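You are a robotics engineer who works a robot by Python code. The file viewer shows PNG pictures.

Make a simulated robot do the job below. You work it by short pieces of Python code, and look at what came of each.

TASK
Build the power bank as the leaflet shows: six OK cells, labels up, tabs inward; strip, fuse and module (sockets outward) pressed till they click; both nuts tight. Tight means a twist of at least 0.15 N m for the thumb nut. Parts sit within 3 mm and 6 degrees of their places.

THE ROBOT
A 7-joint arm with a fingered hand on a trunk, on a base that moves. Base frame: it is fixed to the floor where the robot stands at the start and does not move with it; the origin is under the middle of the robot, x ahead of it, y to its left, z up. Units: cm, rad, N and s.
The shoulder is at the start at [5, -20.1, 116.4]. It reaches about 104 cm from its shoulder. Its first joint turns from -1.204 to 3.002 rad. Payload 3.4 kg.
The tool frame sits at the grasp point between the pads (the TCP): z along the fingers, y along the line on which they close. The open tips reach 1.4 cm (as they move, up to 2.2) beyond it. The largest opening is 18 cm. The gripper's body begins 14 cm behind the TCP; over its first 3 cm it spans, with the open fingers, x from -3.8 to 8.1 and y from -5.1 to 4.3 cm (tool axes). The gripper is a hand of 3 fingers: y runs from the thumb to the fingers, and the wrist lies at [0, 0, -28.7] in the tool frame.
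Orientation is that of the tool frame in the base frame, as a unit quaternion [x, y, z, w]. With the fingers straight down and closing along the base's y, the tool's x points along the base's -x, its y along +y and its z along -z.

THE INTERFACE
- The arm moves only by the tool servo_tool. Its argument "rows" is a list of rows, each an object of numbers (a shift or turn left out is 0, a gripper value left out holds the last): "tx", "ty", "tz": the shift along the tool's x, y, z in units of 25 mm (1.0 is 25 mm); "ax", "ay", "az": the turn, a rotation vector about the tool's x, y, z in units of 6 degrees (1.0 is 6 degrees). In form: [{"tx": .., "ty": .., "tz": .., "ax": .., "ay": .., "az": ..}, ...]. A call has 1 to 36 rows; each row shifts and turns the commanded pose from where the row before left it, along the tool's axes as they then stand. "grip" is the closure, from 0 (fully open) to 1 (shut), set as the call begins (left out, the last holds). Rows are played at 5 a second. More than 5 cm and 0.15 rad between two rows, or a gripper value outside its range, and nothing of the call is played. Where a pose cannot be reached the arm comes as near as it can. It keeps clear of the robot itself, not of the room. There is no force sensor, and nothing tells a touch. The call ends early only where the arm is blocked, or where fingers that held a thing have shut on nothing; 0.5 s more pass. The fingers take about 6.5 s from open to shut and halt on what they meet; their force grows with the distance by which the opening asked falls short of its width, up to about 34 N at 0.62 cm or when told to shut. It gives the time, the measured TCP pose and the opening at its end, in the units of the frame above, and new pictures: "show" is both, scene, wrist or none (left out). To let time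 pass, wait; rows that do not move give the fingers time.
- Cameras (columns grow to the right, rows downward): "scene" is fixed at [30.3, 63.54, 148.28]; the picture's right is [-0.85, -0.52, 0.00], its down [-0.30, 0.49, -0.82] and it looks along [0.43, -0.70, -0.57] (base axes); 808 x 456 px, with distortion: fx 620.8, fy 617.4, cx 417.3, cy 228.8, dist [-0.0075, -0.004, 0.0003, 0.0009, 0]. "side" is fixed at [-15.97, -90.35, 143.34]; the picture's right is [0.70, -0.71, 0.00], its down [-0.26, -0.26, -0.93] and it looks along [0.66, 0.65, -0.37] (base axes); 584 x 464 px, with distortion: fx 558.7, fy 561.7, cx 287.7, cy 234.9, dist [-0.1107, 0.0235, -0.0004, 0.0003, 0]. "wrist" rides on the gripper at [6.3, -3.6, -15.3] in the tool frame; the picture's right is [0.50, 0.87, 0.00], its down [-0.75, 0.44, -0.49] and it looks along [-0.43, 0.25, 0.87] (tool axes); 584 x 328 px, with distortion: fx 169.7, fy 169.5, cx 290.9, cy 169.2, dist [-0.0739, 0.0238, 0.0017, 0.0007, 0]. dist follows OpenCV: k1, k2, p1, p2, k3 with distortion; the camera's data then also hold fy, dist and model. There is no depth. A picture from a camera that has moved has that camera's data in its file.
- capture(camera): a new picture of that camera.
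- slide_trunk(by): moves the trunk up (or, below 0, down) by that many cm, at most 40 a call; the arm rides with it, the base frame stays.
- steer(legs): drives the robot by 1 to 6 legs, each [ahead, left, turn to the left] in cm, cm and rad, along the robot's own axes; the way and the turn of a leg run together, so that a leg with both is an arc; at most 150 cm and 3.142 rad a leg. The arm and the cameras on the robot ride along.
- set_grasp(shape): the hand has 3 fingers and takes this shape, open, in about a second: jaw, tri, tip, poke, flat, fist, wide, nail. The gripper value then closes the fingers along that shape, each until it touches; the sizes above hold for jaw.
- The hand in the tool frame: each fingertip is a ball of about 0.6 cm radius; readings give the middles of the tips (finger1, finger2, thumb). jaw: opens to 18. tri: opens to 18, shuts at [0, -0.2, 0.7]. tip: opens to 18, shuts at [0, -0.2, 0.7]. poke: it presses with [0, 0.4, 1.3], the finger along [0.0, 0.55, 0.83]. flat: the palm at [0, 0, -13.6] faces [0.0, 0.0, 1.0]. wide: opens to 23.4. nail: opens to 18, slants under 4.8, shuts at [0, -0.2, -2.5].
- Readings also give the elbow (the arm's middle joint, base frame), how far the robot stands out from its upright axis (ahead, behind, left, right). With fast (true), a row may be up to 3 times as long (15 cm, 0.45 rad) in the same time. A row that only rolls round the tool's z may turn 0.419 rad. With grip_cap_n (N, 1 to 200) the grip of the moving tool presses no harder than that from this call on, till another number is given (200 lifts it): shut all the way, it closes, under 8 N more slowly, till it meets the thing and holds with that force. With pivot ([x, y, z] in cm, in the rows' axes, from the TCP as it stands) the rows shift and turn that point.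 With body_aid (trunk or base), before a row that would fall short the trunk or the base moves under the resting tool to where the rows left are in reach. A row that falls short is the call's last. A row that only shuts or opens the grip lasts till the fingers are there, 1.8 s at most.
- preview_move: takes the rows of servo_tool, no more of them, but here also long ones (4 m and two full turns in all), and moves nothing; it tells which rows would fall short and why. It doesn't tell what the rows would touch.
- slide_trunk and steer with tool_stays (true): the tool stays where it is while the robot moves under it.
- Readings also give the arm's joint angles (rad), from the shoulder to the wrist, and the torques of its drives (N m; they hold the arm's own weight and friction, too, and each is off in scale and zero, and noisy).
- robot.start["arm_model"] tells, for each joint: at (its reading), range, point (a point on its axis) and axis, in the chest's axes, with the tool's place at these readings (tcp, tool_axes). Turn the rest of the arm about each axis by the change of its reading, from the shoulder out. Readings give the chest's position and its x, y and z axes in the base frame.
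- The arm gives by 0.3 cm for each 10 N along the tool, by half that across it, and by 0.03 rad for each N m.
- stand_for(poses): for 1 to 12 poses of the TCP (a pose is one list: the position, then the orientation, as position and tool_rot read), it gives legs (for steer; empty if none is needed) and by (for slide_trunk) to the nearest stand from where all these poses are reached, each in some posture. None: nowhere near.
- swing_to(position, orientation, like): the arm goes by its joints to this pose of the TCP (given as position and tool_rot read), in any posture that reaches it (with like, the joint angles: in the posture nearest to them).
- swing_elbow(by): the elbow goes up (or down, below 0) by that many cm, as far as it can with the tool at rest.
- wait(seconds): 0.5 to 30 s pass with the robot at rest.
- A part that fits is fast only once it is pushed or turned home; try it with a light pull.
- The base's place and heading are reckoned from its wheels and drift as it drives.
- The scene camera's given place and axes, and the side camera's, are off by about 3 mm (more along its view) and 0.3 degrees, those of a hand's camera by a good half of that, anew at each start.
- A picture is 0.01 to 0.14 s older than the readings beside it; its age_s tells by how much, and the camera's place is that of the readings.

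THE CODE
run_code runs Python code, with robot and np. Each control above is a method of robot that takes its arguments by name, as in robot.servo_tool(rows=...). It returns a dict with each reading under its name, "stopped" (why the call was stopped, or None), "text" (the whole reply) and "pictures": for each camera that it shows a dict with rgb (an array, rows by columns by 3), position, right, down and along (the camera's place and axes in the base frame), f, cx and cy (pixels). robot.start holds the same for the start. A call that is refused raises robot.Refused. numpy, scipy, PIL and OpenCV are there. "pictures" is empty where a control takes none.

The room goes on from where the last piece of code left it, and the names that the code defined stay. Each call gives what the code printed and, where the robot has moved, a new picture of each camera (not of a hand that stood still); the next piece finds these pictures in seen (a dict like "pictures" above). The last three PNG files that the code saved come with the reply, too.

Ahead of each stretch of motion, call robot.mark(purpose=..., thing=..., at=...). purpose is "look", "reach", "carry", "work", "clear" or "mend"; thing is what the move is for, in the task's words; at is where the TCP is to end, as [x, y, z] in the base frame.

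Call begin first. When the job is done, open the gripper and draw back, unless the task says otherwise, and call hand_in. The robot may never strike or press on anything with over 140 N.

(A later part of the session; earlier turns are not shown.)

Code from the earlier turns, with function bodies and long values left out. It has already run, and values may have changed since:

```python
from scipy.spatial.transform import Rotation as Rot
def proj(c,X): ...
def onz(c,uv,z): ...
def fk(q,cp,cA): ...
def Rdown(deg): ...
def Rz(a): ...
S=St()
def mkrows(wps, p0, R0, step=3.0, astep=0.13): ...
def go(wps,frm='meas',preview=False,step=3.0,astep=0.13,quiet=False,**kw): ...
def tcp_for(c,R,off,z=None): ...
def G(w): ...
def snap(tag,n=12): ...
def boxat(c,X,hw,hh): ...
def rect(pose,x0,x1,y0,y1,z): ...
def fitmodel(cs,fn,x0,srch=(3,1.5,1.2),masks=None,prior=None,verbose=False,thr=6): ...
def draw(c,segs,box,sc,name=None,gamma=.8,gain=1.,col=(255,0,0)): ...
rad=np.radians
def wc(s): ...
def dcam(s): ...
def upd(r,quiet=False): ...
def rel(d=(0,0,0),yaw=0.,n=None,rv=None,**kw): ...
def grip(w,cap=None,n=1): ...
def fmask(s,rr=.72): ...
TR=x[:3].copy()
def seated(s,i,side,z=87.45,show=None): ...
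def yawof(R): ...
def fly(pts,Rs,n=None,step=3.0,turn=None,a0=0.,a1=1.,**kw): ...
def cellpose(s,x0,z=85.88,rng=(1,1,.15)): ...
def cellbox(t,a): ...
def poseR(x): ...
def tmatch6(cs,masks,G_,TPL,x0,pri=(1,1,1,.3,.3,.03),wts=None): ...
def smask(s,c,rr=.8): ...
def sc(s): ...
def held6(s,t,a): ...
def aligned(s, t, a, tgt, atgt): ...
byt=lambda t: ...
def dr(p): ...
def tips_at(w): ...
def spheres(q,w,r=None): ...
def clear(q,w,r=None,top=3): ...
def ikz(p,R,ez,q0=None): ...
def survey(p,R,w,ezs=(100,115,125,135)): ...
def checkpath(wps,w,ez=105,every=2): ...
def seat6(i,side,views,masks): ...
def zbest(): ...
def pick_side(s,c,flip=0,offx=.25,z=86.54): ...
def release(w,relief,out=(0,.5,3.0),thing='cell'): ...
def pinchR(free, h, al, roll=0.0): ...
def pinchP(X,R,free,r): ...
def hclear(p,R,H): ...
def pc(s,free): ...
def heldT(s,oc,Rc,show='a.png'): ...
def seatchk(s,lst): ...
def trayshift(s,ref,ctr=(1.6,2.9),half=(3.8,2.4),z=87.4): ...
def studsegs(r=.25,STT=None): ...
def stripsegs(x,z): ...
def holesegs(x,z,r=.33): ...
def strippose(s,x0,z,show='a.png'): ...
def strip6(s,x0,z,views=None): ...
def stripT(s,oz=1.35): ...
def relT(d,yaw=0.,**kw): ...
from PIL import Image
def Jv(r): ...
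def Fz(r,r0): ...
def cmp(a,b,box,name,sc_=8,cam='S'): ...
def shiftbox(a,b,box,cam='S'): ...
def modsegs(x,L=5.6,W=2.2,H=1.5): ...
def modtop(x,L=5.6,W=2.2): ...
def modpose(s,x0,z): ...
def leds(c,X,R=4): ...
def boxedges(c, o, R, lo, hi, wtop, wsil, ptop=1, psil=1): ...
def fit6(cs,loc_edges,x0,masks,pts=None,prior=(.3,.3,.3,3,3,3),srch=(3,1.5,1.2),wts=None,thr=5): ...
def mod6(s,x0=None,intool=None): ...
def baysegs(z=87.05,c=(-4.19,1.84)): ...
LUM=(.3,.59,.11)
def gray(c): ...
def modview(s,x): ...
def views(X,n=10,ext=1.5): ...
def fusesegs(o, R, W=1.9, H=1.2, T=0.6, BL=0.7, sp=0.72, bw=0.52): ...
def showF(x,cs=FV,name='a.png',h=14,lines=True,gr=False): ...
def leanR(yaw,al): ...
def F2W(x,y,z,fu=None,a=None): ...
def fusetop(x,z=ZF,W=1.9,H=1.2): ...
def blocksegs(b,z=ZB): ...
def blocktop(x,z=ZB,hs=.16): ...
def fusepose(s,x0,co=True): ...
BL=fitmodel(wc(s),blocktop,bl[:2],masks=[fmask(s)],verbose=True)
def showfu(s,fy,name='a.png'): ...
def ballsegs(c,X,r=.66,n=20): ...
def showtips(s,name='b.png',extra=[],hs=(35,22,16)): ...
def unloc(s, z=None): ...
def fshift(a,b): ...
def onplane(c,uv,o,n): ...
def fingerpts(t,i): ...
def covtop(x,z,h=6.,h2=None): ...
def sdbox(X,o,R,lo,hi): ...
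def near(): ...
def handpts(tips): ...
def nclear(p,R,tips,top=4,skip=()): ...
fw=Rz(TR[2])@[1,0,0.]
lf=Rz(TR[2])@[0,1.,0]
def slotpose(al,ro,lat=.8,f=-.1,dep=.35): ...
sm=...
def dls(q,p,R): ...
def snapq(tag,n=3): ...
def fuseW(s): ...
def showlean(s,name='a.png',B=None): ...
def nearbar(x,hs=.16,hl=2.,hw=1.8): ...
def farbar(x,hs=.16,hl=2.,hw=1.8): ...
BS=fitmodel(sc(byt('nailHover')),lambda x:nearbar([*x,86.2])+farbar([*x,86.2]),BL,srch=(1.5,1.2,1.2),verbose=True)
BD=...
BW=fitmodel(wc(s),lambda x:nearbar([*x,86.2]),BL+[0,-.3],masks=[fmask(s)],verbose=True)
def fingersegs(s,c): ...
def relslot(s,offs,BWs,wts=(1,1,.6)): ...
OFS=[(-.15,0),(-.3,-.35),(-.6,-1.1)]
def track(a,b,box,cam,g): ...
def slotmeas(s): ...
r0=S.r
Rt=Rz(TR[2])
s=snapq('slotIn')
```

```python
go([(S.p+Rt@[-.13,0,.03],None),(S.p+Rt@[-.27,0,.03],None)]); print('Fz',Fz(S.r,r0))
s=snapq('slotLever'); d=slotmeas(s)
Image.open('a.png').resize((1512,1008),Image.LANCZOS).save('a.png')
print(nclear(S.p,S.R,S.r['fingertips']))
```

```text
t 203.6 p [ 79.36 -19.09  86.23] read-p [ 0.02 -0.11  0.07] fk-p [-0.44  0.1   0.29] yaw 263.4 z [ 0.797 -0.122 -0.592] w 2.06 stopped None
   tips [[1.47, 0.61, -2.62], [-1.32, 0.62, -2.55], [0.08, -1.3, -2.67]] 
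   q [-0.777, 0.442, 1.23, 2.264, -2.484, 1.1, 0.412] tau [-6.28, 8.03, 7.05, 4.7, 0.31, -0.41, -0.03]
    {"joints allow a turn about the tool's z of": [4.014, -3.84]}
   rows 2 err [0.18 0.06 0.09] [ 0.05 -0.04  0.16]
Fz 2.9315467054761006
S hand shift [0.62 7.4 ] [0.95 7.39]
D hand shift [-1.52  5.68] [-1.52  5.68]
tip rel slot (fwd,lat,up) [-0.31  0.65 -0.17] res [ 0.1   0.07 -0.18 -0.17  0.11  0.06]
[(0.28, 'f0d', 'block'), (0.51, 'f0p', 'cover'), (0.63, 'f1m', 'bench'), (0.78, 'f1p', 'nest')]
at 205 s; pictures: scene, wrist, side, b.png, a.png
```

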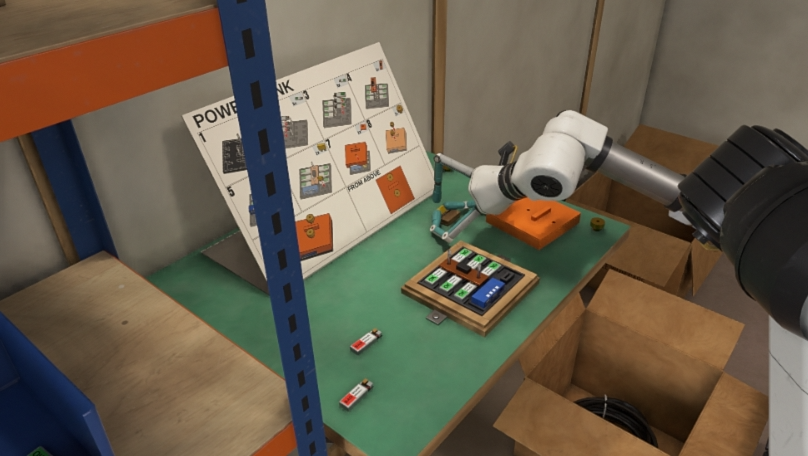

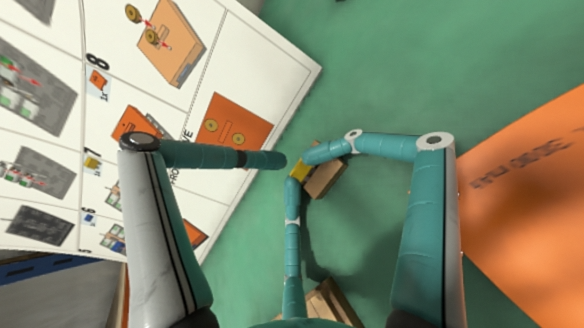

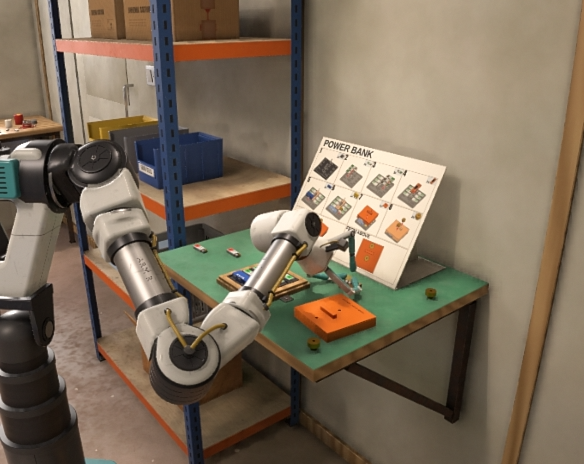

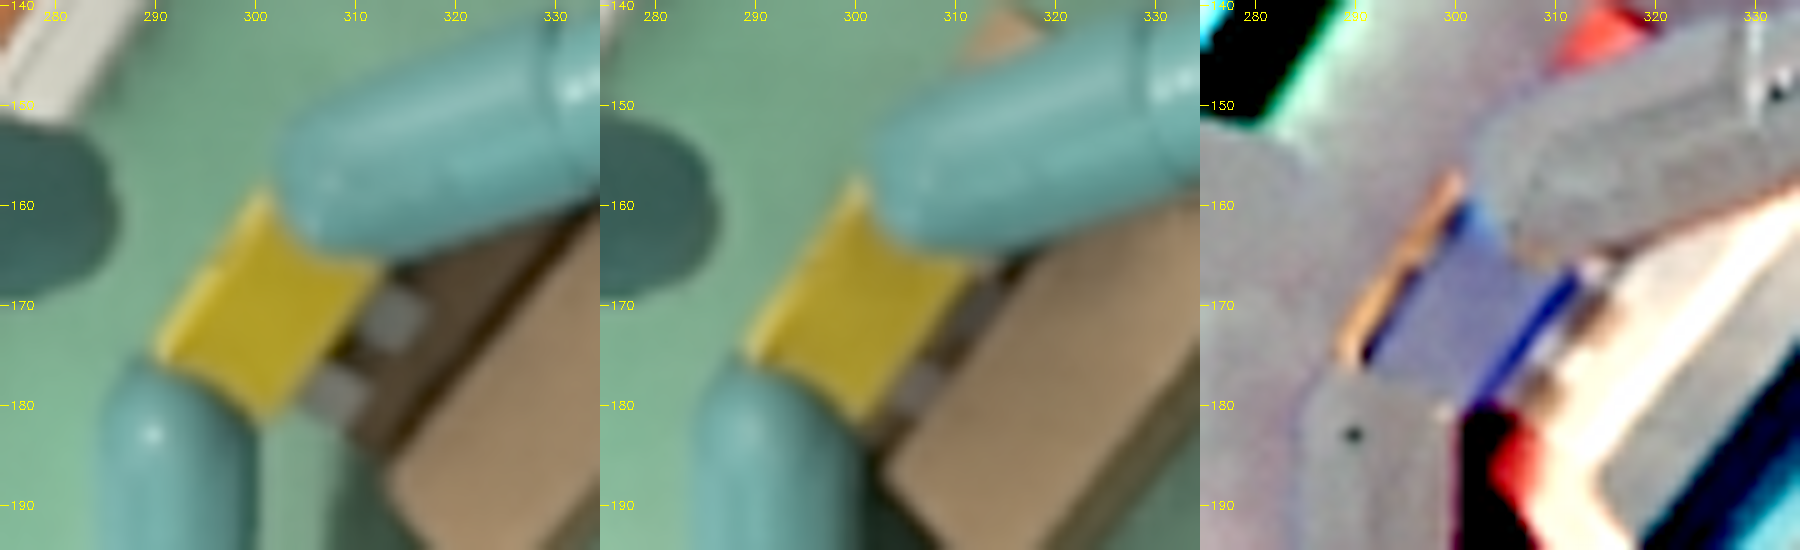

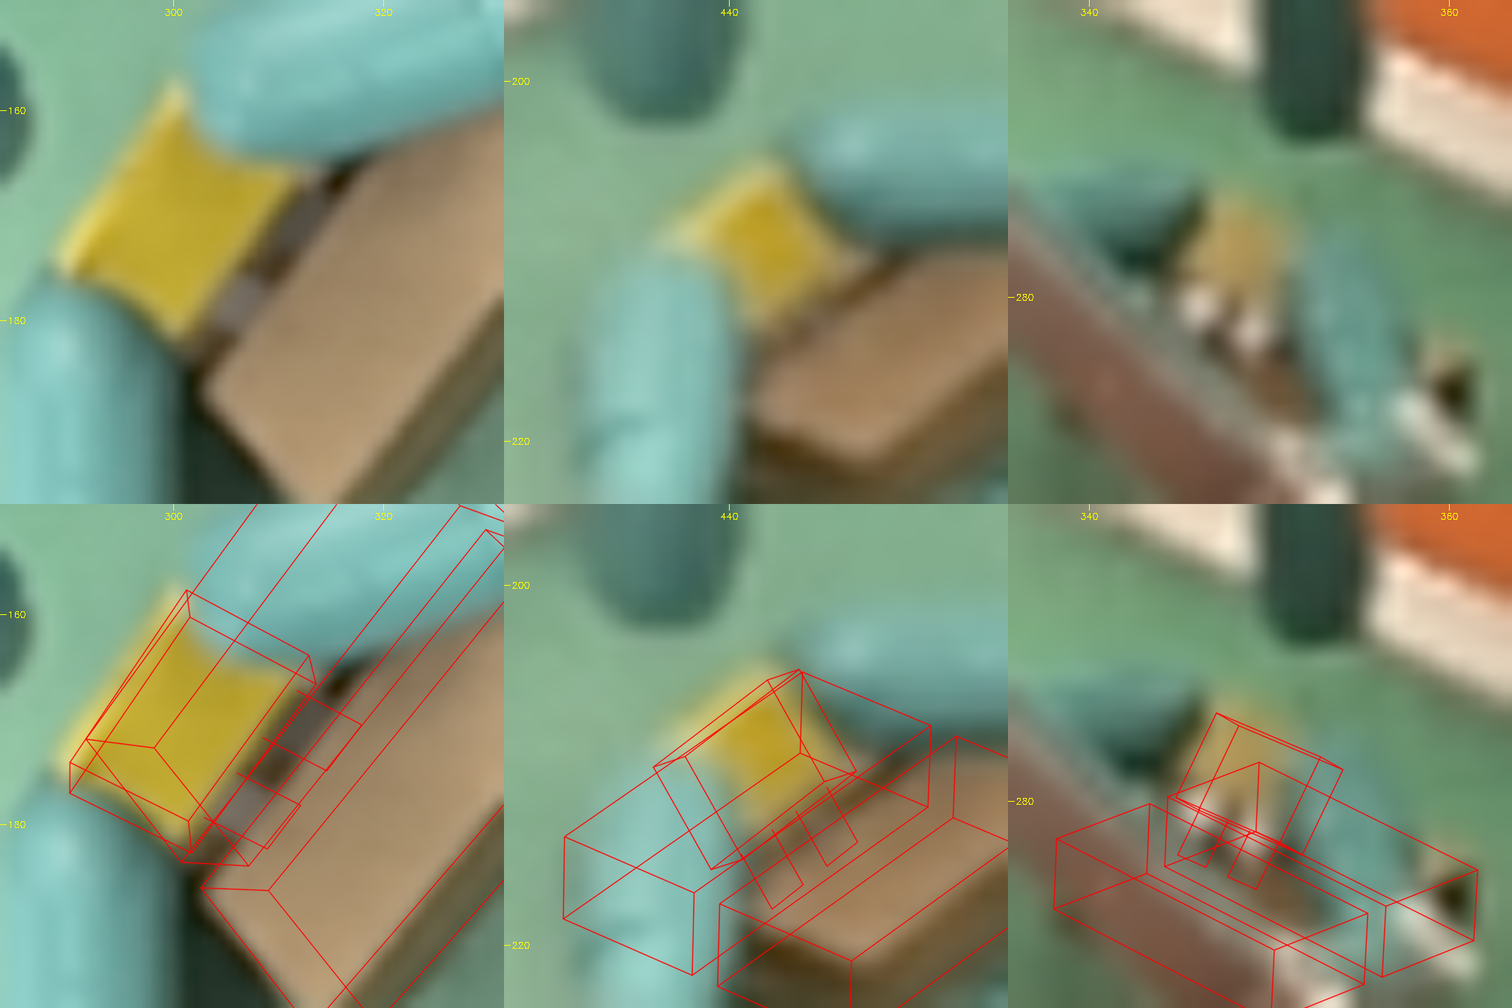

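```python
go([(S.p+Rt@[-.14,0,.02],None),(S.p+Rt@[-.28,0,.01],None),(S.p+Rt@[-.4,0,-.08],None)]); print('Fz',Fz(S.r,r0))
s=snapq('slotLever2'); d=slotmeas(s)
Image.open('a.png').resize((1512,1008),Image.LANCZOS).save('a.png')
print(nclear(S.p,S.R,S.r['fingertips']))
```

```text
t 208.0 p [ 78.88 -19.09  86.09] read-p [ 0.   -0.06  0.03] fk-p [-0.37 -0.    0.4 ] yaw 263.3 z [ 0.797 -0.124 -0.592] w 2.06 stopped None
   tips [[1.47, 0.61, -2.62], [-1.32, 0.62, -2.55], [0.08, -1.3, -2.67]] 
   q [-0.782, 0.429, 1.234, 2.272, -2.482, 1.096, 0.408] tau [-6.35, 7.96, 6.8, 4.89, 0.37, -0.54, -0.04]
    {"joints allow a turn about the tool's z of": [4.014, -3.84]}
   rows 3 err [-0.09 -0.04 -0.06] [-0.06 -0.03 -0.11]
Fz 3.1592428810356488
S hand shift [2.91 8.85] [2.71 8.26]
D hand shift [-2.92  6.85] [-2.92  6.85]
tip rel slot (fwd,lat,up) [-0.89  0.7  -0.24] res [-0.28 -0.16  0.49  0.45 -0.05 -0.04]
[(0.15, 'f0d', 'block'), (0.2, 'f0p', 'cover'), (0.34, 'f1p', 'nest'), (0.49, 'f1m', 'bench')]
at 209 s; pictures: scene, wrist, side, b.png, a.png
```

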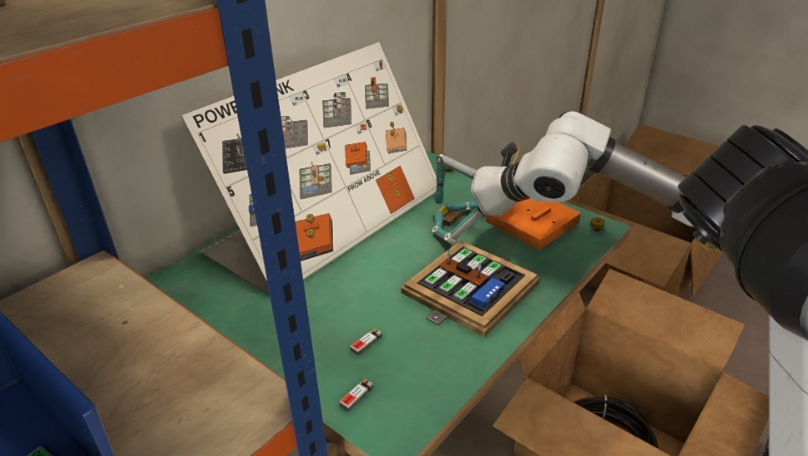

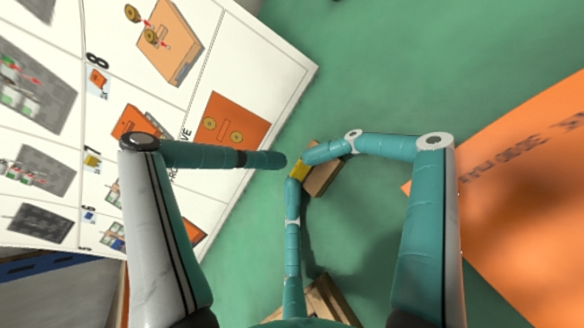

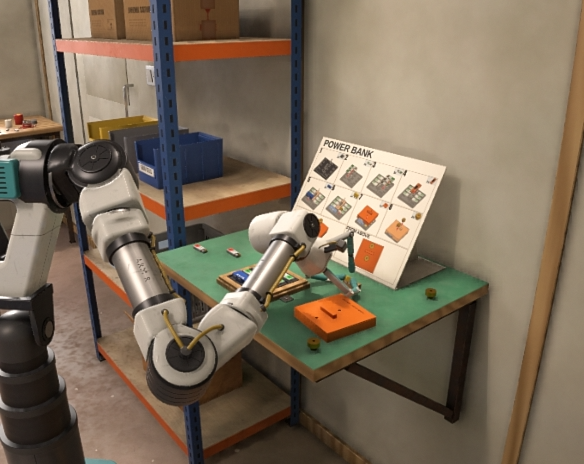

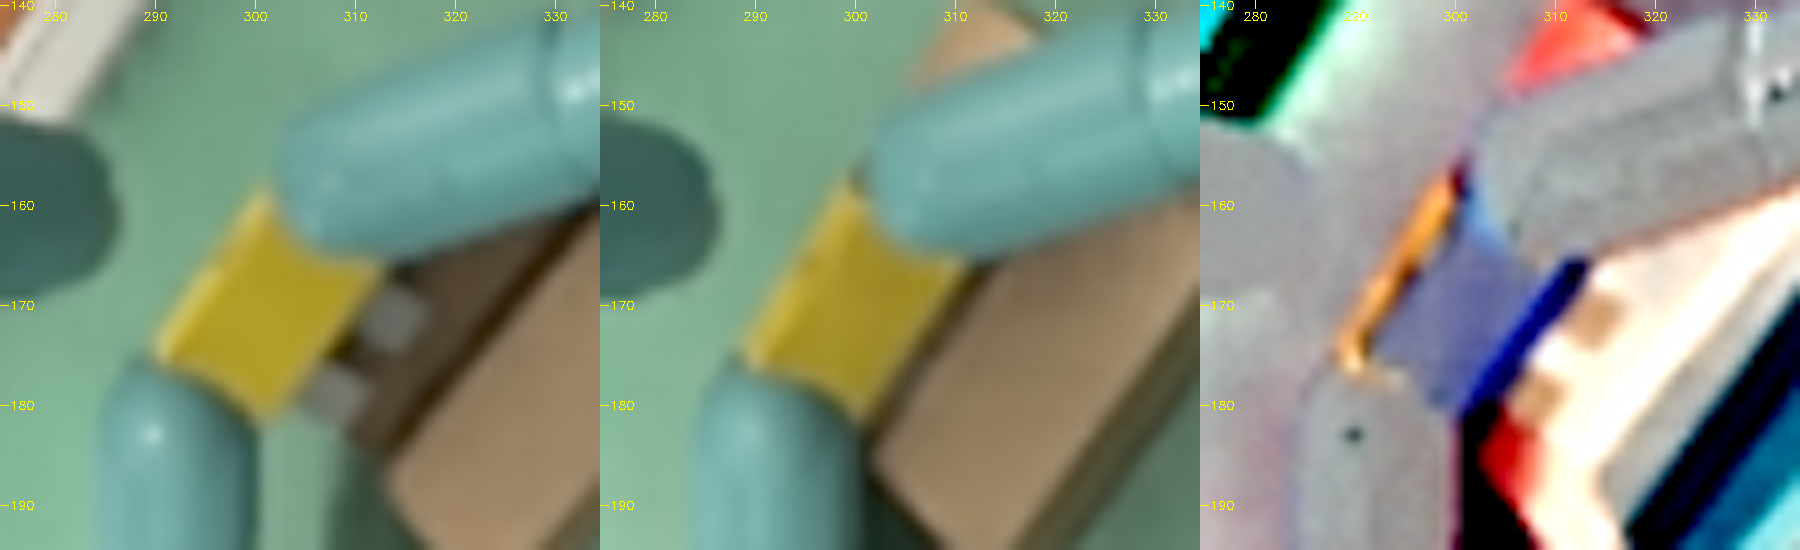

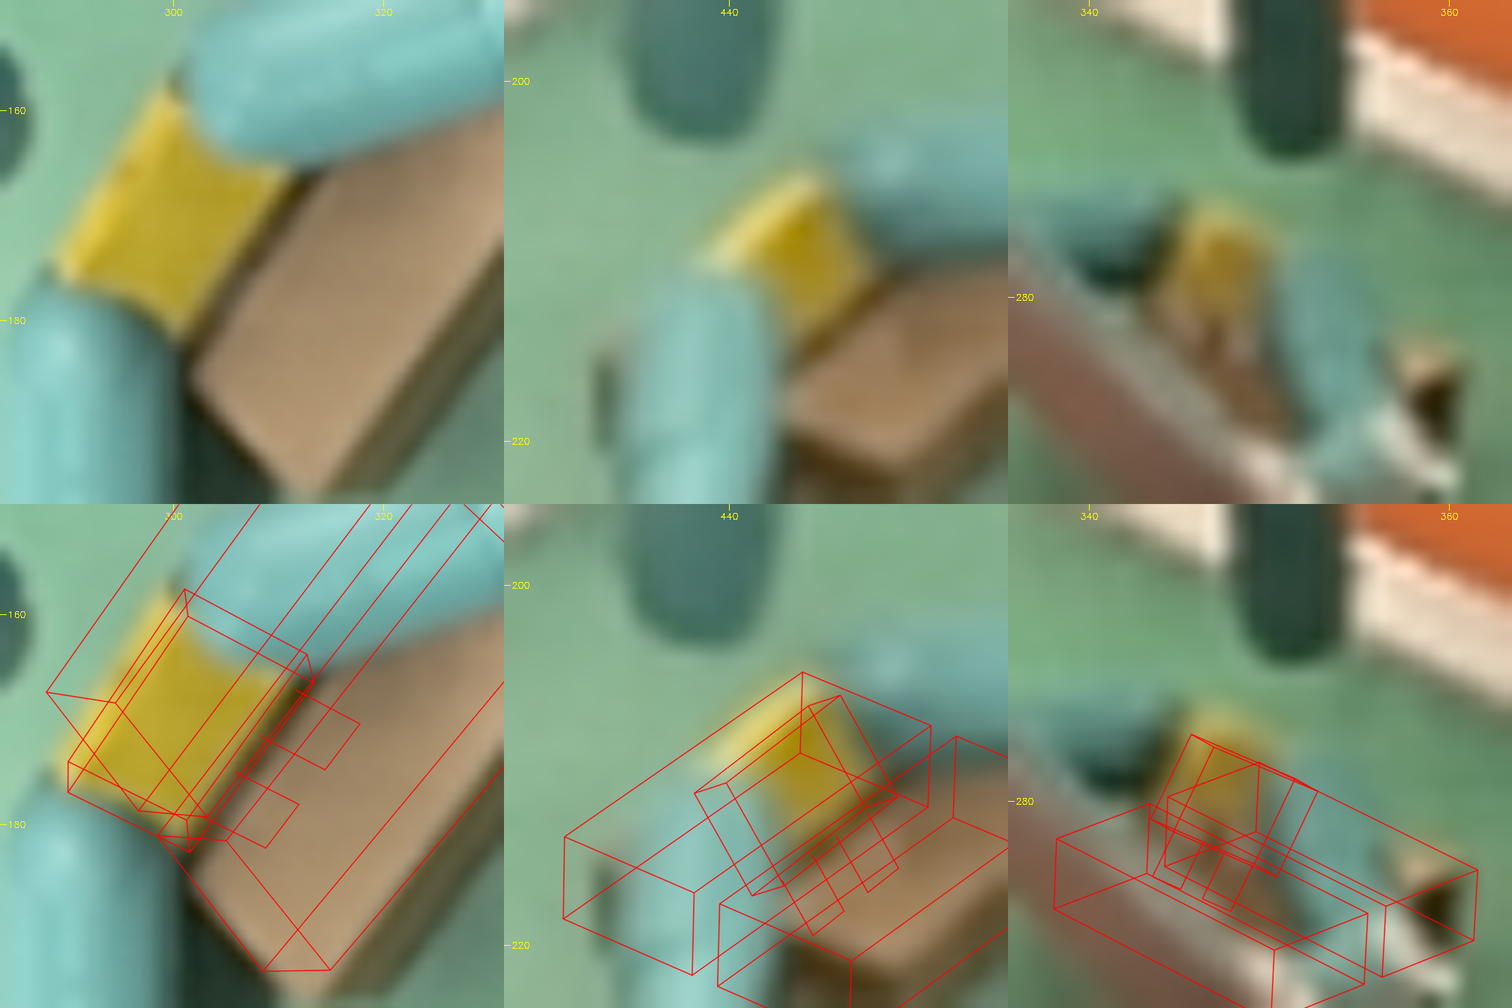

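```python
robot.mark(purpose='clear',thing='fuse',at=[78.9,-19.1,89.])
go([(S.p+[0,0,.15],None),(S.p+[0,0,.2],None),(S.p+[0,0,.22],None)],grip=G(2.95)); print('Fz',Fz(S.r,r0))
s=snapq('slotRel')
ims=[draw(wc(s),[],(284,150,332,198),14,gamma=.7,gain=1.2),draw(sc(s),[],(428,196,456,224),24,gamma=.7,gain=1.3),draw(dcam(s),[],(336,264,364,292),24,gamma=.9)]
Image.fromarray(np.hstack(ims)).resize((1512,504)).save('a.png')
```

```text
t 210.4 p [ 78.87 -19.21  86.21] read-p [-0.14  0.07  0.04] fk-p [-0.39  0.22  0.41] yaw 263.3 z [ 0.796 -0.125 -0.593] w 2.99 stopped None
   tips [[1.73, 0.96, -2.53], [-1.8, 0.99, -2.54], [0.0, -2.12, -2.55]] 
   q [-0.782, 0.431, 1.237, 2.274, -2.477, 1.101, 0.408] tau [-5.56, 8.83, 7.73, 4.81, 0.37, -0.44, 0.01]
    {"joints allow a turn about the tool's z of": [4.014, -3.84]}
   rows 3 err [-0.   -0.12 -0.1 ] [-0.07  0.1   0.03]
Fz 1.1728466489058647
at 210 s; pictures: scene, wrist, side, a.png
```

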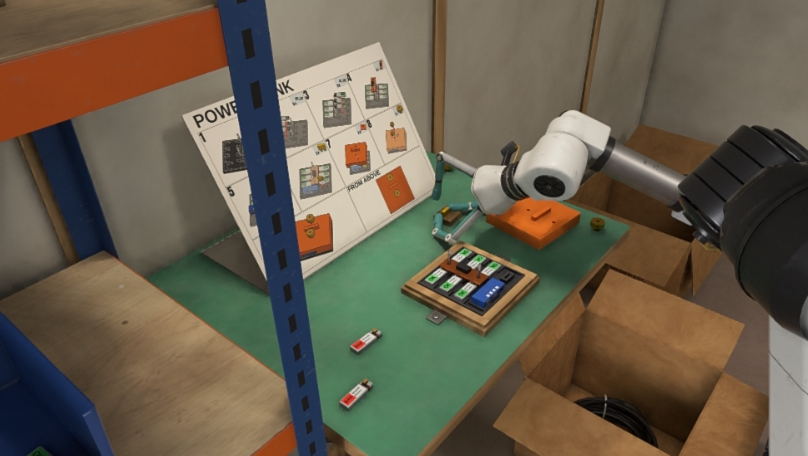

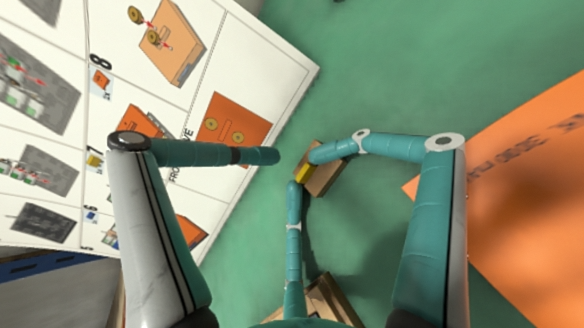

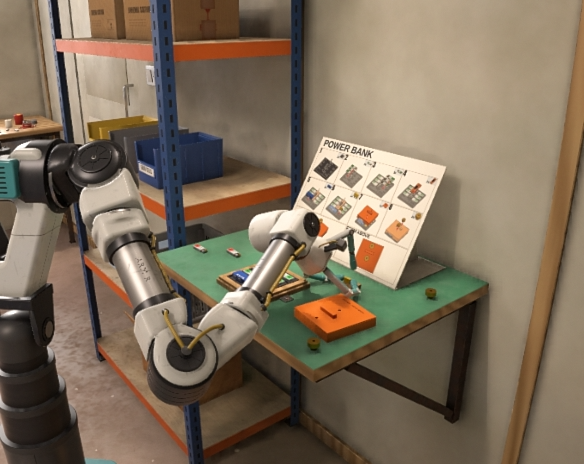

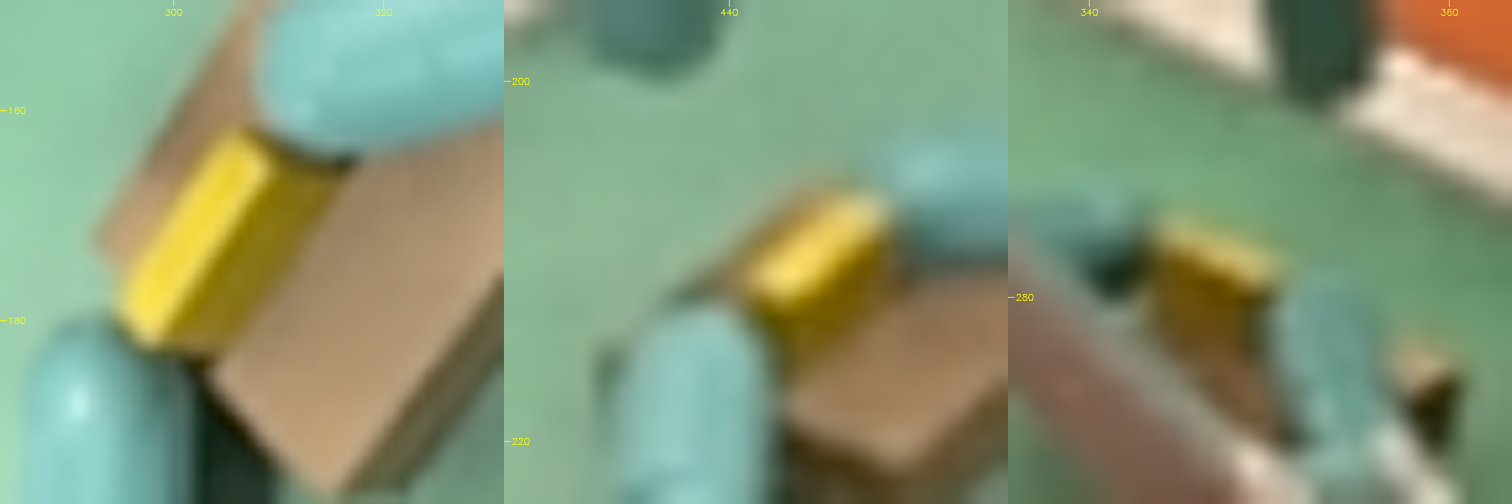

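```python
PV=np.array([0,1.,-2.54]); b0=S.p+S.R@PV; pE=np.array([73.8,-18.7,91.3]); RE=Rdown(263.2); b1=pE+RE@PV
N=12; WP=[(S.p+[0,0,.5],S.R.copy(),4.9),(S.p+[0,0,1.4],S.R.copy(),4.9)]
for i in range(1,N+1):
    u=i/N; e=1-sm(u); R=Rot.from_rotvec(-fw*rad(3*e)).as_matrix()@leanR(263.2,54*e)
    b=b0+[0,0,1.4]+(b1-b0-[0,0,1.4])*[sm(u),sm(u),1-(1-u)**2]; WP.append((b-R@PV,R,4.9))
q=np.array(S.r['joint angles']); print(S.r['elbow'])
HP=lambda tips:np.array([[*l[1],l[2]] for l in handpts(tips)])
for p,R,_ in WP:
    q=dls(q,p,R); pts=fk(q,S.r['chest position'],S.r['chest axes'])[2]
    print(q.round(2),pts[3].round(0),nclear(p,R,S.r['fingertips'],1),round(hclear(p,R,HP(S.r['fingertips'])),1))
print(nclear(pE,RE,tips_at(18)),hclear(pE,RE,HP(tips_at(18))),len(mkrows(WP,S.p,S.R,3,.149)))
```

```text
[23.7, -28.5, 94.48]
[-0.78  0.44  1.25  2.28 -2.47  1.12  0.41] [ 24. -29.  94.] [(0.52, 'f0d', 'block')] 5.6
[-0.79  0.45  1.27  2.29 -2.45  1.14  0.41] [ 24. -29.  95.] [(1.4, 'f1d', 'block')] 6.0
[-0.79  0.49  1.3   2.28 -2.41  1.21  0.42] [ 25. -30.  95.] [(2.24, 'f1d', 'block')] 6.5
[-0.81  0.55  1.34  2.26 -2.34  1.3   0.44] [ 27. -31.  96.] [(3.05, 'f1d', 'block')] 6.9
[-0.82  0.61  1.37  2.23 -2.27  1.39  0.45] [ 29. -32.  98.] [(3.8, 'f1d', 'block')] 7.2
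[-0.83  0.68  1.41  2.19 -2.2   1.49  0.46] [ 31. -32.  99.] [(4.49, 'f0m', 'cover')] 7.5
[-0.84  0.74  1.43  2.14 -2.13  1.58  0.46] [ 33. -33. 101.] [(4.99, 'f0m', 'cover')] 7.5
[-0.85  0.81  1.45  2.08 -2.06  1.66  0.47] [ 35. -33. 102.] [(5.5, 'f0m', 'cover')] 7.4
[-0.86  0.87  1.46  2.01 -2.    1.74  0.47] [ 37. -33. 103.] [(5.94, 'f0d', 'cover')] 7.4
[-0.87  0.92  1.46  1.94 -1.95  1.81  0.47] [ 39. -33. 104.] [(6.27, 'f0d', 'cover')] 7.3
[-0.88  0.97  1.45  1.87 -1.9   1.87  0.47] [ 40. -33. 105.] [(6.5, 'f0d', 'cover')] 7.2
[-0.88  1.01  1.45  1.81 -1.86  1.91  0.47] [ 42. -33. 106.] [(6.63, 'f0d', 'cover')] 7.1
[-0.89  1.04  1.44  1.76 -1.83  1.95  0.46] [ 43. -33. 107.] [(6.68, 'f0d', 'cover')] 7.1
[-0.89  1.06  1.42  1.72 -1.8   1.97  0.46] [ 43. -33. 107.] [(6.66, 'f0d', 'cover')] 7.0
[(2.69, 'f0d', 'cover'), (2.78, 'f1d', 'cells'), (3.1, 'f1d', 'nest'), (3.65, 'f1d', 'nestb')] 1.2943565201043783 14
at 210 s; pictures: none, as the robot has not moved
```

```python
for i in range(2,len(WP)): WP[i]=(WP[i][0]+np.array([-.6,0,.2])*sm((i-1)/N),WP[i][1],4.9)
robot.mark(purpose='clear',thing='fuse',at=[float(v) for v in WP[-1][0]])
rows=mkrows(WP,S.p,S.R,3,.149)
r=robot.servo_tool(rows=rows[:7],grip=G(3.3)); print(r['elbow'],r['stopped'])
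if r['stopped'] is None and r['elbow'][2]>92: r=robot.servo_tool(rows=rows[7:])
upd(r); print(r['elbow'],S.p-WP[-1][0])
if r['stopped'] is None and np.linalg.norm(S.p-WP[-1][0])<.6:
    FS=np.array([*BL,0])+lf*.68; pg=tcp_for(FS,RE,(0,-.33),87.65)
    robot.mark(purpose='reach',thing='fuse',at=[float(v) for v in pg])
    upd(robot.set_grasp(shape='jaw'))
    r=grip(2.6,8)
    if r['grip_width']>6: r=grip(2.6)
    if r['grip_width']<6: fly([pg+[0,0,3.3],pg+[0,0,1.5]],RE,n=4)
s=snap('hoverFu2'); _=showtips(s,'a.png',blocksegs(BL,86.2))
```

```text
[33.08, -32.49, 100.41] None
t 214.2 p [ 73.15 -18.65  91.51] read-p [-0.    0.2  -0.03] fk-p [-0.28  0.21  0.5 ] yaw 263.4 z [ 0.003  0.003 -1.   ] w 3.35 stopped None
   tips [[2.04, 1.06, -2.43], [-1.95, 1.17, -2.47], [-0.04, -2.43, -2.55]] 
   q [-0.902, 1.044, 1.447, 1.754, -1.798, 1.979, 0.469] tau [0.4, 11.93, 8.96, 2.24, 0.68, -0.23, -0.01]
    {"joints allow a turn about the tool's z of": [2.443, -3.491]}
[43.0, -32.74, 107.11] [-0.0494572   0.04819175  0.01465965]
t 215.1 p [ 73.18 -18.61  91.5 ] read-p [ 0.01  0.21 -0.04] fk-p [-0.27  0.23  0.47] yaw 263.3 z [ 0.003  0.003 -1.   ] w 17.84 stopped None
   tips [[8.26, 4.69, 0.84], [-8.23, 4.83, 0.69], [-0.05, -9.51, 0.83]] 
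   q [-0.902, 1.045, 1.445, 1.754, -1.798, 1.977, 0.471] tau [0.57, 11.58, 9.14, 2.6, 0.62, -0.07, -0.01]
t 218.6 p [ 73.21 -18.47  91.61] read-p [ 0.03  0.02 -0.17] fk-p [-0.35  0.07  0.38] yaw 263.2 z [ 0.003  0.001 -1.   ] w 2.57 stopped None
   tips [[1.74, 1.0, 0.78], [-1.75, 0.9, 0.69], [0.01, -1.85, 0.72]] 
   q [-0.902, 1.042, 1.447, 1.758, -1.799, 1.977, 0.469] tau [-0.05, 11.27, 9.67, 2.83, 0.56, -0.15, -0.04]
    {"joints allow a turn about the tool's z of": [2.443, -3.491]}
t 219.8 p [ 76.05 -18.82  89.14] read-p [0.01 0.06 0.04] fk-p [-0.28  0.1   0.33] yaw 263.3 z [ 0.  0. -1.] w 2.57 stopped None
   tips [[1.74, 1.0, 0.78], [-1.75, 0.9, 0.69], [0.01, -1.85, 0.72]] 
   q [-0.894, 1.084, 1.363, 1.663, -1.82, 1.895, 0.435] tau [1.85, 11.9, 9.27, 2.72, 0.56, -0.22, 0.01]
    {"joints allow a turn about the tool's z of": [2.618, -3.316]}
   rows 4 err [-0.15 -0.09 -0.01] [ 0.03 -0.    0.15]
at 220 s; pictures: scene, wrist, side, a.png
```

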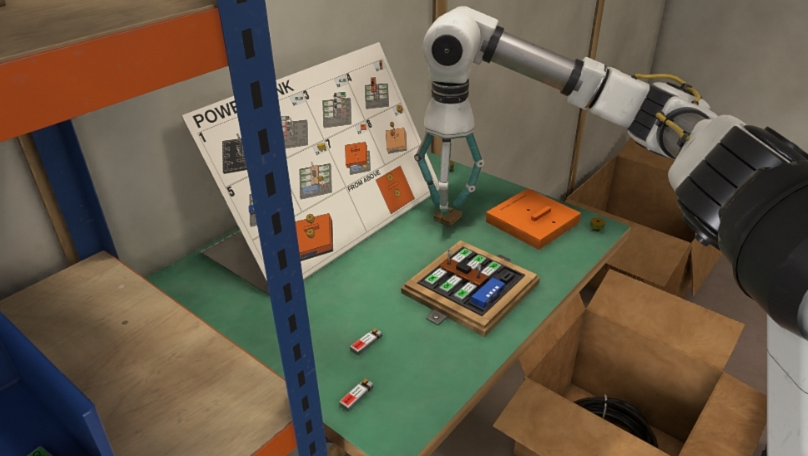

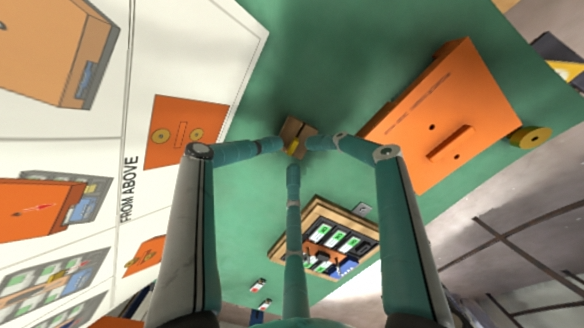

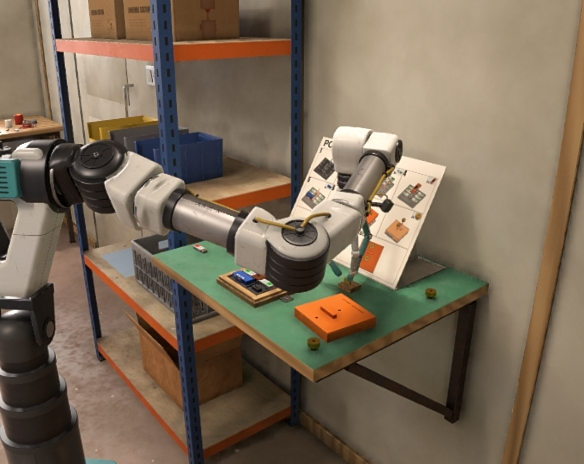

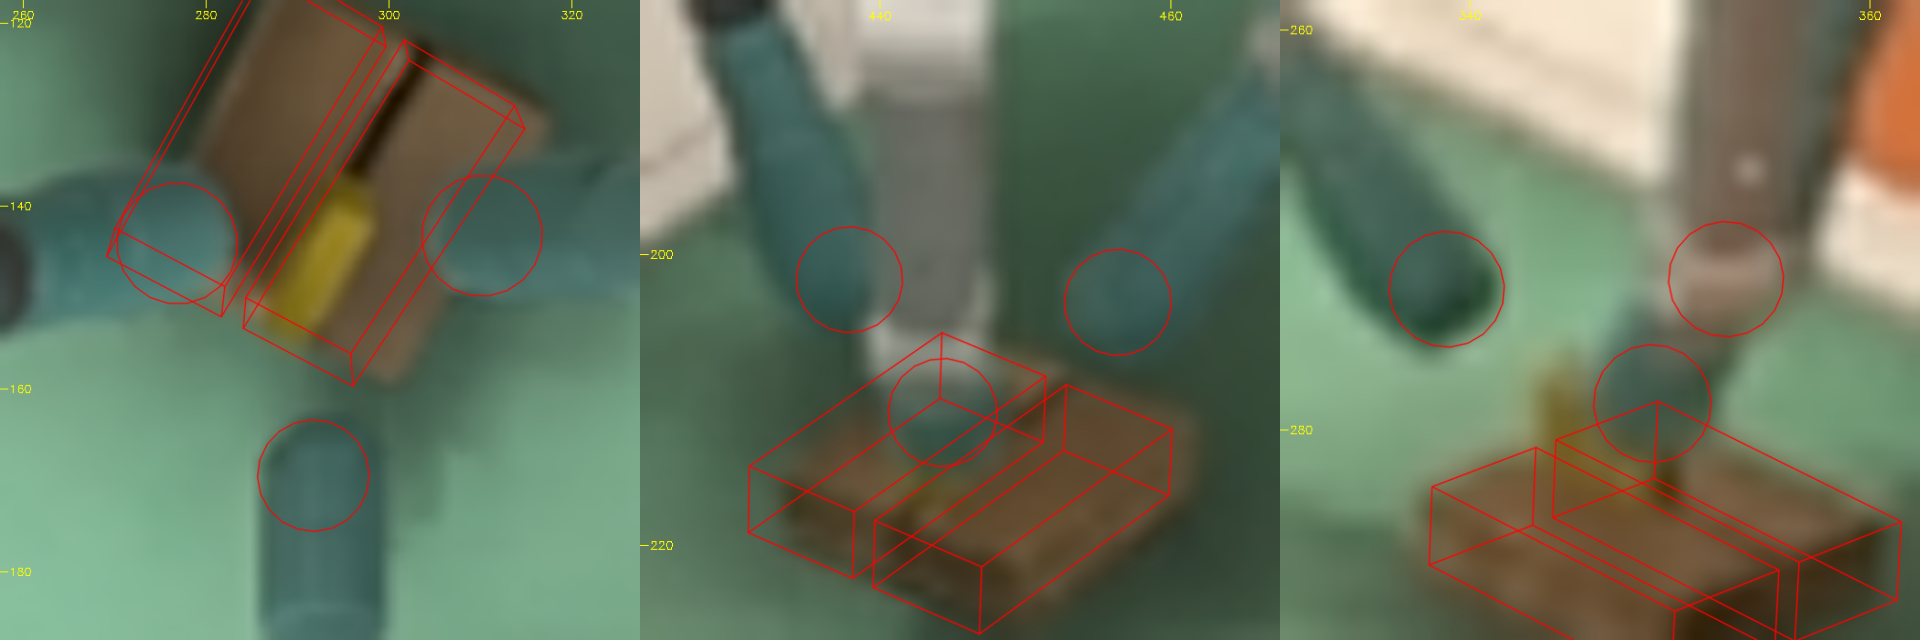

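```python
def headtop(x,z): return [(a,b,1,LUM) for a,b in rect(x,-.95,.95,-.25,.25,z)]
def upR(a): return Rz(a)@np.array([[1,0,0],[0,0,1],[0,-1,0.]])
def headpose(s,x0,z,name='a.png'):
    c=wc(s); y=fitmodel(c,lambda x:headtop(x,z),x0,srch=(1.5,1.2,1.2),masks=[fmask(s,.6)],verbose=True,thr=4)
    o=np.array([*y[:2],z]); print('head',y[:2].round(2),np.degrees(y[2]).round(1),'in tool',(s['R'].T@(o-s['p'])).round(2))
    sg=fusesegs(o-[0,0,.6],upR(y[2]),T=.5,BL=.65)
    Image.fromarray(np.hstack([draw(c,g,boxat(c,o,25,25),14) for g in ([],sg)])).save(name); return y
g=onz(wc(s),np.array([292.6,147.5]),87.4)
hy=headpose(s,[*g[:2],rad(85)],87.4)
x=fitmodel(wc(s),lambda x:[(a,b,1,(1.,-.4,0)) for a,b in rect(x,-1.79,1.79,-1.98,1.98,86.2)],[BL[0]-.4,BL[1]-.1,TR[2]],masks=[fmask(s)],verbose=True); print(x,np.degrees(x[2]))
```

```text
n [[7, 0, 7, 2]] med 0.12
head [ 76.11 -18.85] 86.7 in tool [ 0.02 -0.07  1.74]
n [[13, 10, 8, 1]] med 0.13
[ 7.61986261e+01 -1.96000395e+01 -6.63343239e-02] -3.800676797755786
at 220 s; pictures: a.png
```

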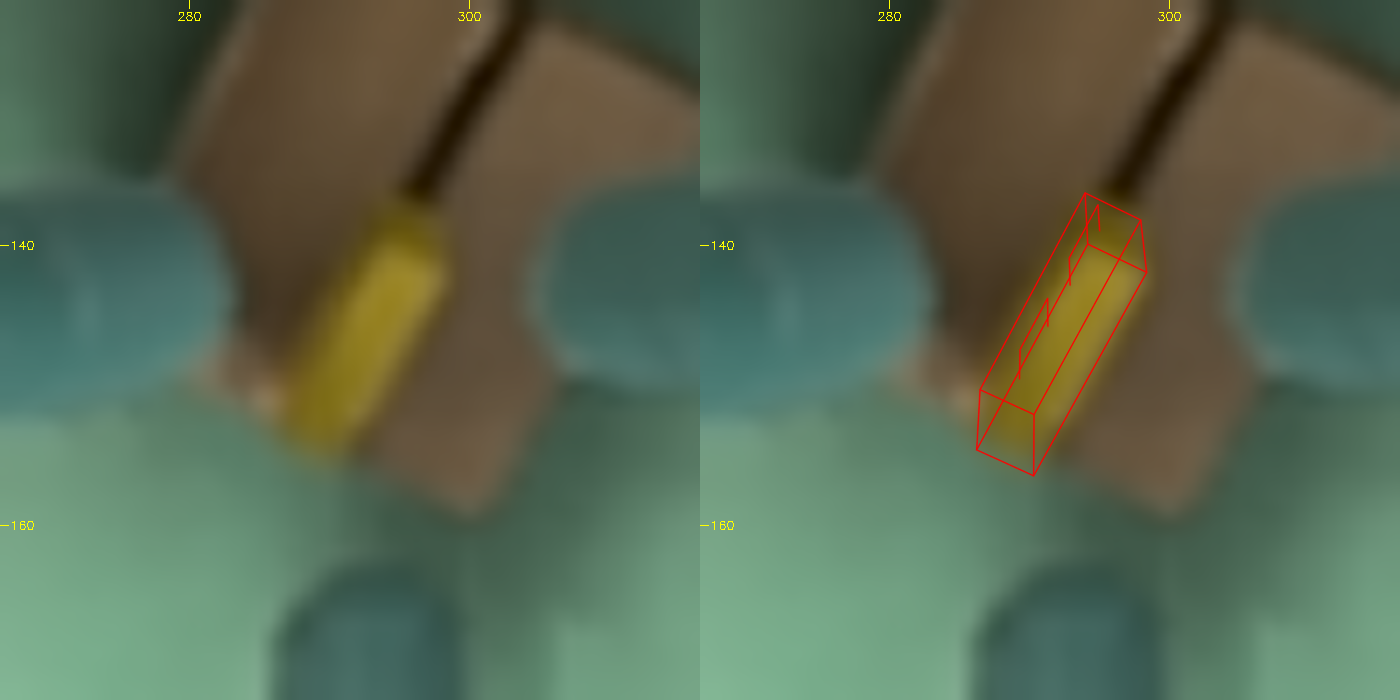

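```python
Rg=Rdown(266.4); pg=tcp_for(hy[:2],Rg,(0.02,-.3),87.68)
robot.mark(purpose='reach',thing='fuse',at=[float(v) for v in pg])
r0=S.r
go([(pg+[0,0,.8],Rg),(pg,None,.41)],grip=G(2.1)); print('Fz',Fz(S.r,r0))
s=unloc(snap('atFu5',8),zbest()); hy=headpose(s,hy,87.4); _=showtips(s,'b.png')
```

```text
t 220.9 p [ 75.9  -18.75  87.67] read-p [ 0.06 -0.1   0.05] fk-p [-0.32  0.16  0.42] yaw 266.3 z [ 0.001  0.001 -1.   ] w 2.0 stopped None
   tips [[1.29, 0.83, 0.64], [-1.38, 0.79, 0.76], [0.02, -1.72, 0.79]] 
   q [-0.895, 1.07, 1.333, 1.672, -1.824, 1.864, 0.384] tau [0.92, 11.32, 9.29, 2.96, 0.54, -0.09, -0.09]
    {"joints allow a turn about the tool's z of": [2.618, -3.316]}
   rows 3 err [ 0.08  0.06 -0.01] [ 0.06 -0.07 -0.13]
Fz 1.2889659336674404
n [[7, 2, 7, 2]] med 0.19
head [ 76.19 -18.91] 87.4 in tool [ 0.14 -0.3   0.3 ]
at 221 s; pictures: scene, wrist, side, a.png, b.png
```

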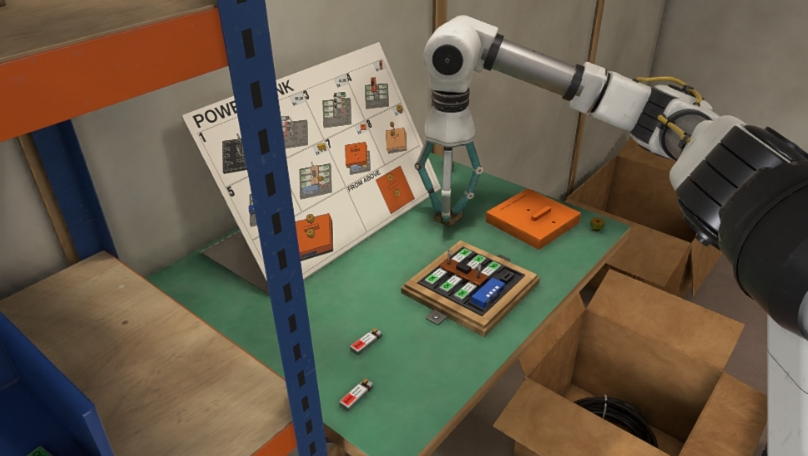

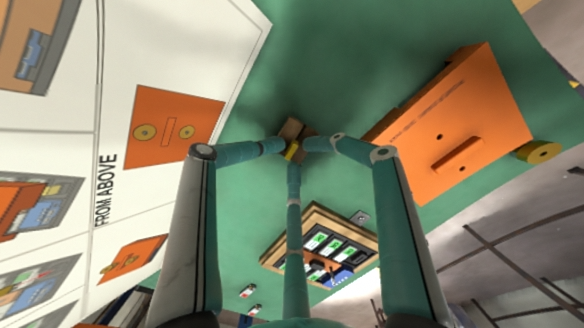

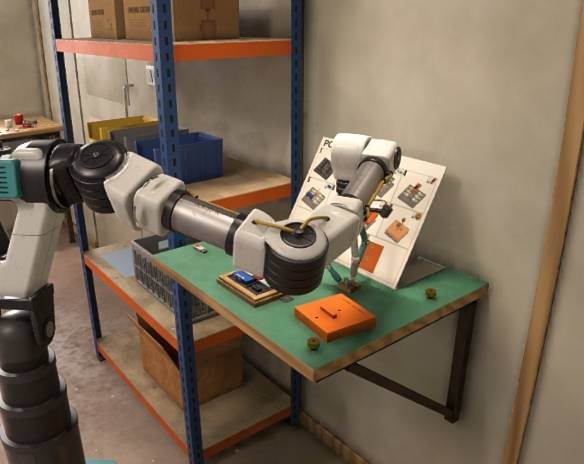

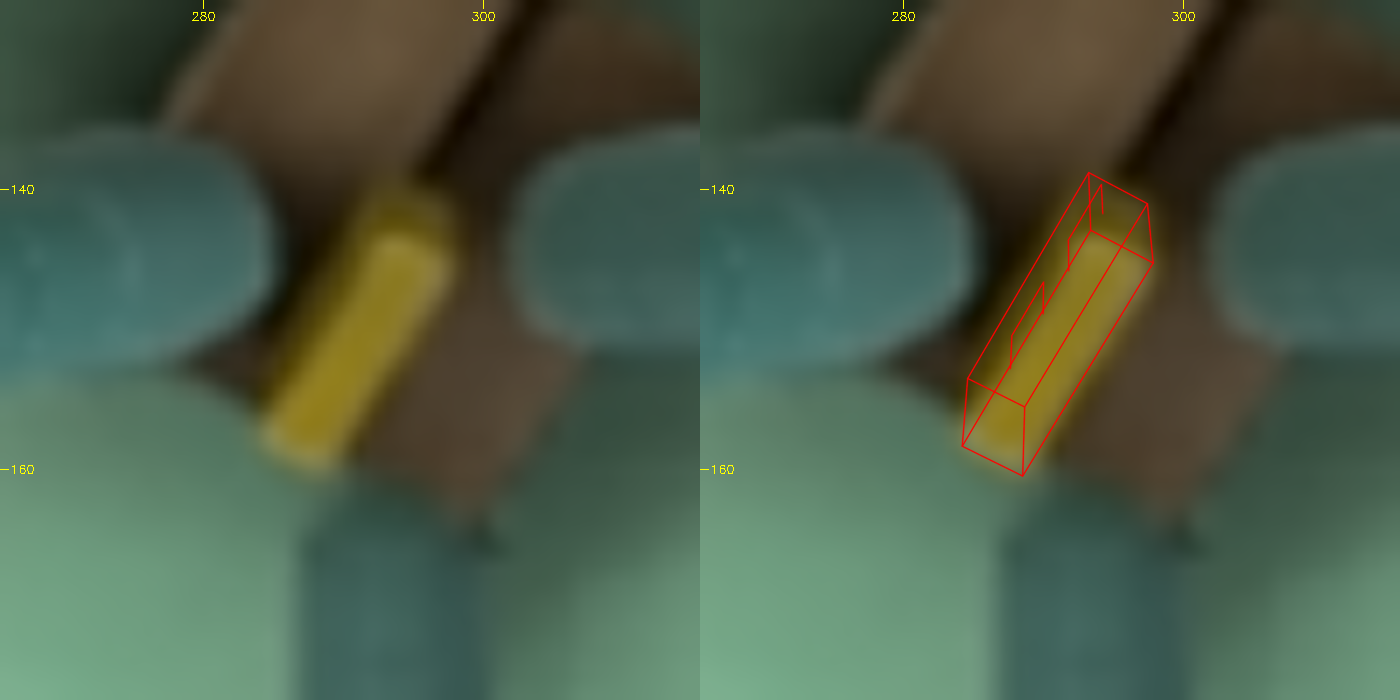

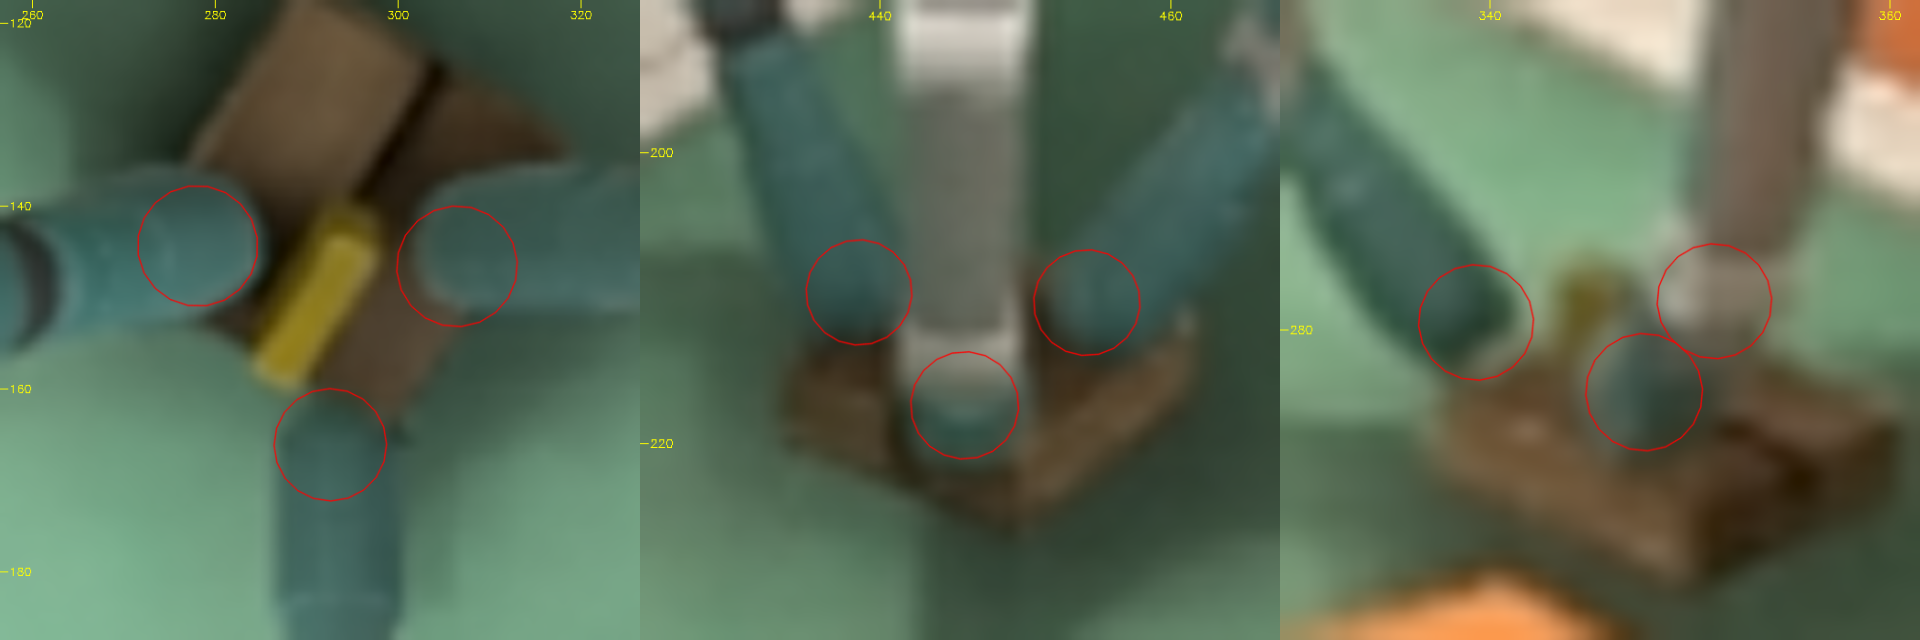

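```python
rel(S.R@[.12,.02,0],yaw=.5)
a=unloc(snap('atFu6',4),zbest()); hy=headpose(a,hy,87.4)
grip(0,5)
s=unloc(snapq('gripFu3'),zbest())
cmp(a,s,(265,120,325,180),'a.png',10,'W'); cmp(a,s,(428,195,466,230),'b.png',15,'S'); cmp(a,s,(330,265,364,295),'c.png',17,'D')
```

```text
t 221.7 p [ 75.77 -18.85  87.7 ] read-p [ 0.08 -0.02 -0.05] fk-p [-0.15  0.15  0.36] yaw 266.8 z [-0.001  0.    -1.   ] w 2.18 stopped None
   tips [[1.29, 0.83, 0.64], [-1.4, 0.86, 0.79], [-0.02, -1.66, 0.61]] 
   q [-0.897, 1.072, 1.333, 1.667, -1.824, 1.864, 0.374] tau [0.77, 12.13, 9.16, 2.59, 0.49, -0.25, 0.0]
    {"joints allow a turn about the tool's z of": [2.618, -3.316]}
   rows 1 err [-0.09  0.02  0.02] [-0.04  0.12  0.02]
n [[7, 2, 7, 2]] med 0.16
head [ 76.03 -18.95] 88.5 in tool [ 0.08 -0.26  0.27]
t 223.0 p [ 75.77 -18.92  87.53] read-p [0.22 0.08 0.18] fk-p [-0.23  0.15  0.5 ] yaw 266.9 z [-0.     0.001 -1.   ] w 0.73 stopped None
   tips [[0.58, 0.49, 0.7], [-0.63, 0.49, 0.57], [-0.02, -0.96, 0.71]] 
   q [-0.897, 1.068, 1.335, 1.669, -1.824, 1.864, 0.372] tau [0.5, 12.62, 9.69, 2.61, 0.66, 0.0, 0.0]
    {"joints allow a turn about the tool's z of": [2.618, -3.316]}
at 223 s; pictures: scene, wrist, side, a.png, b.png, c.png
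```

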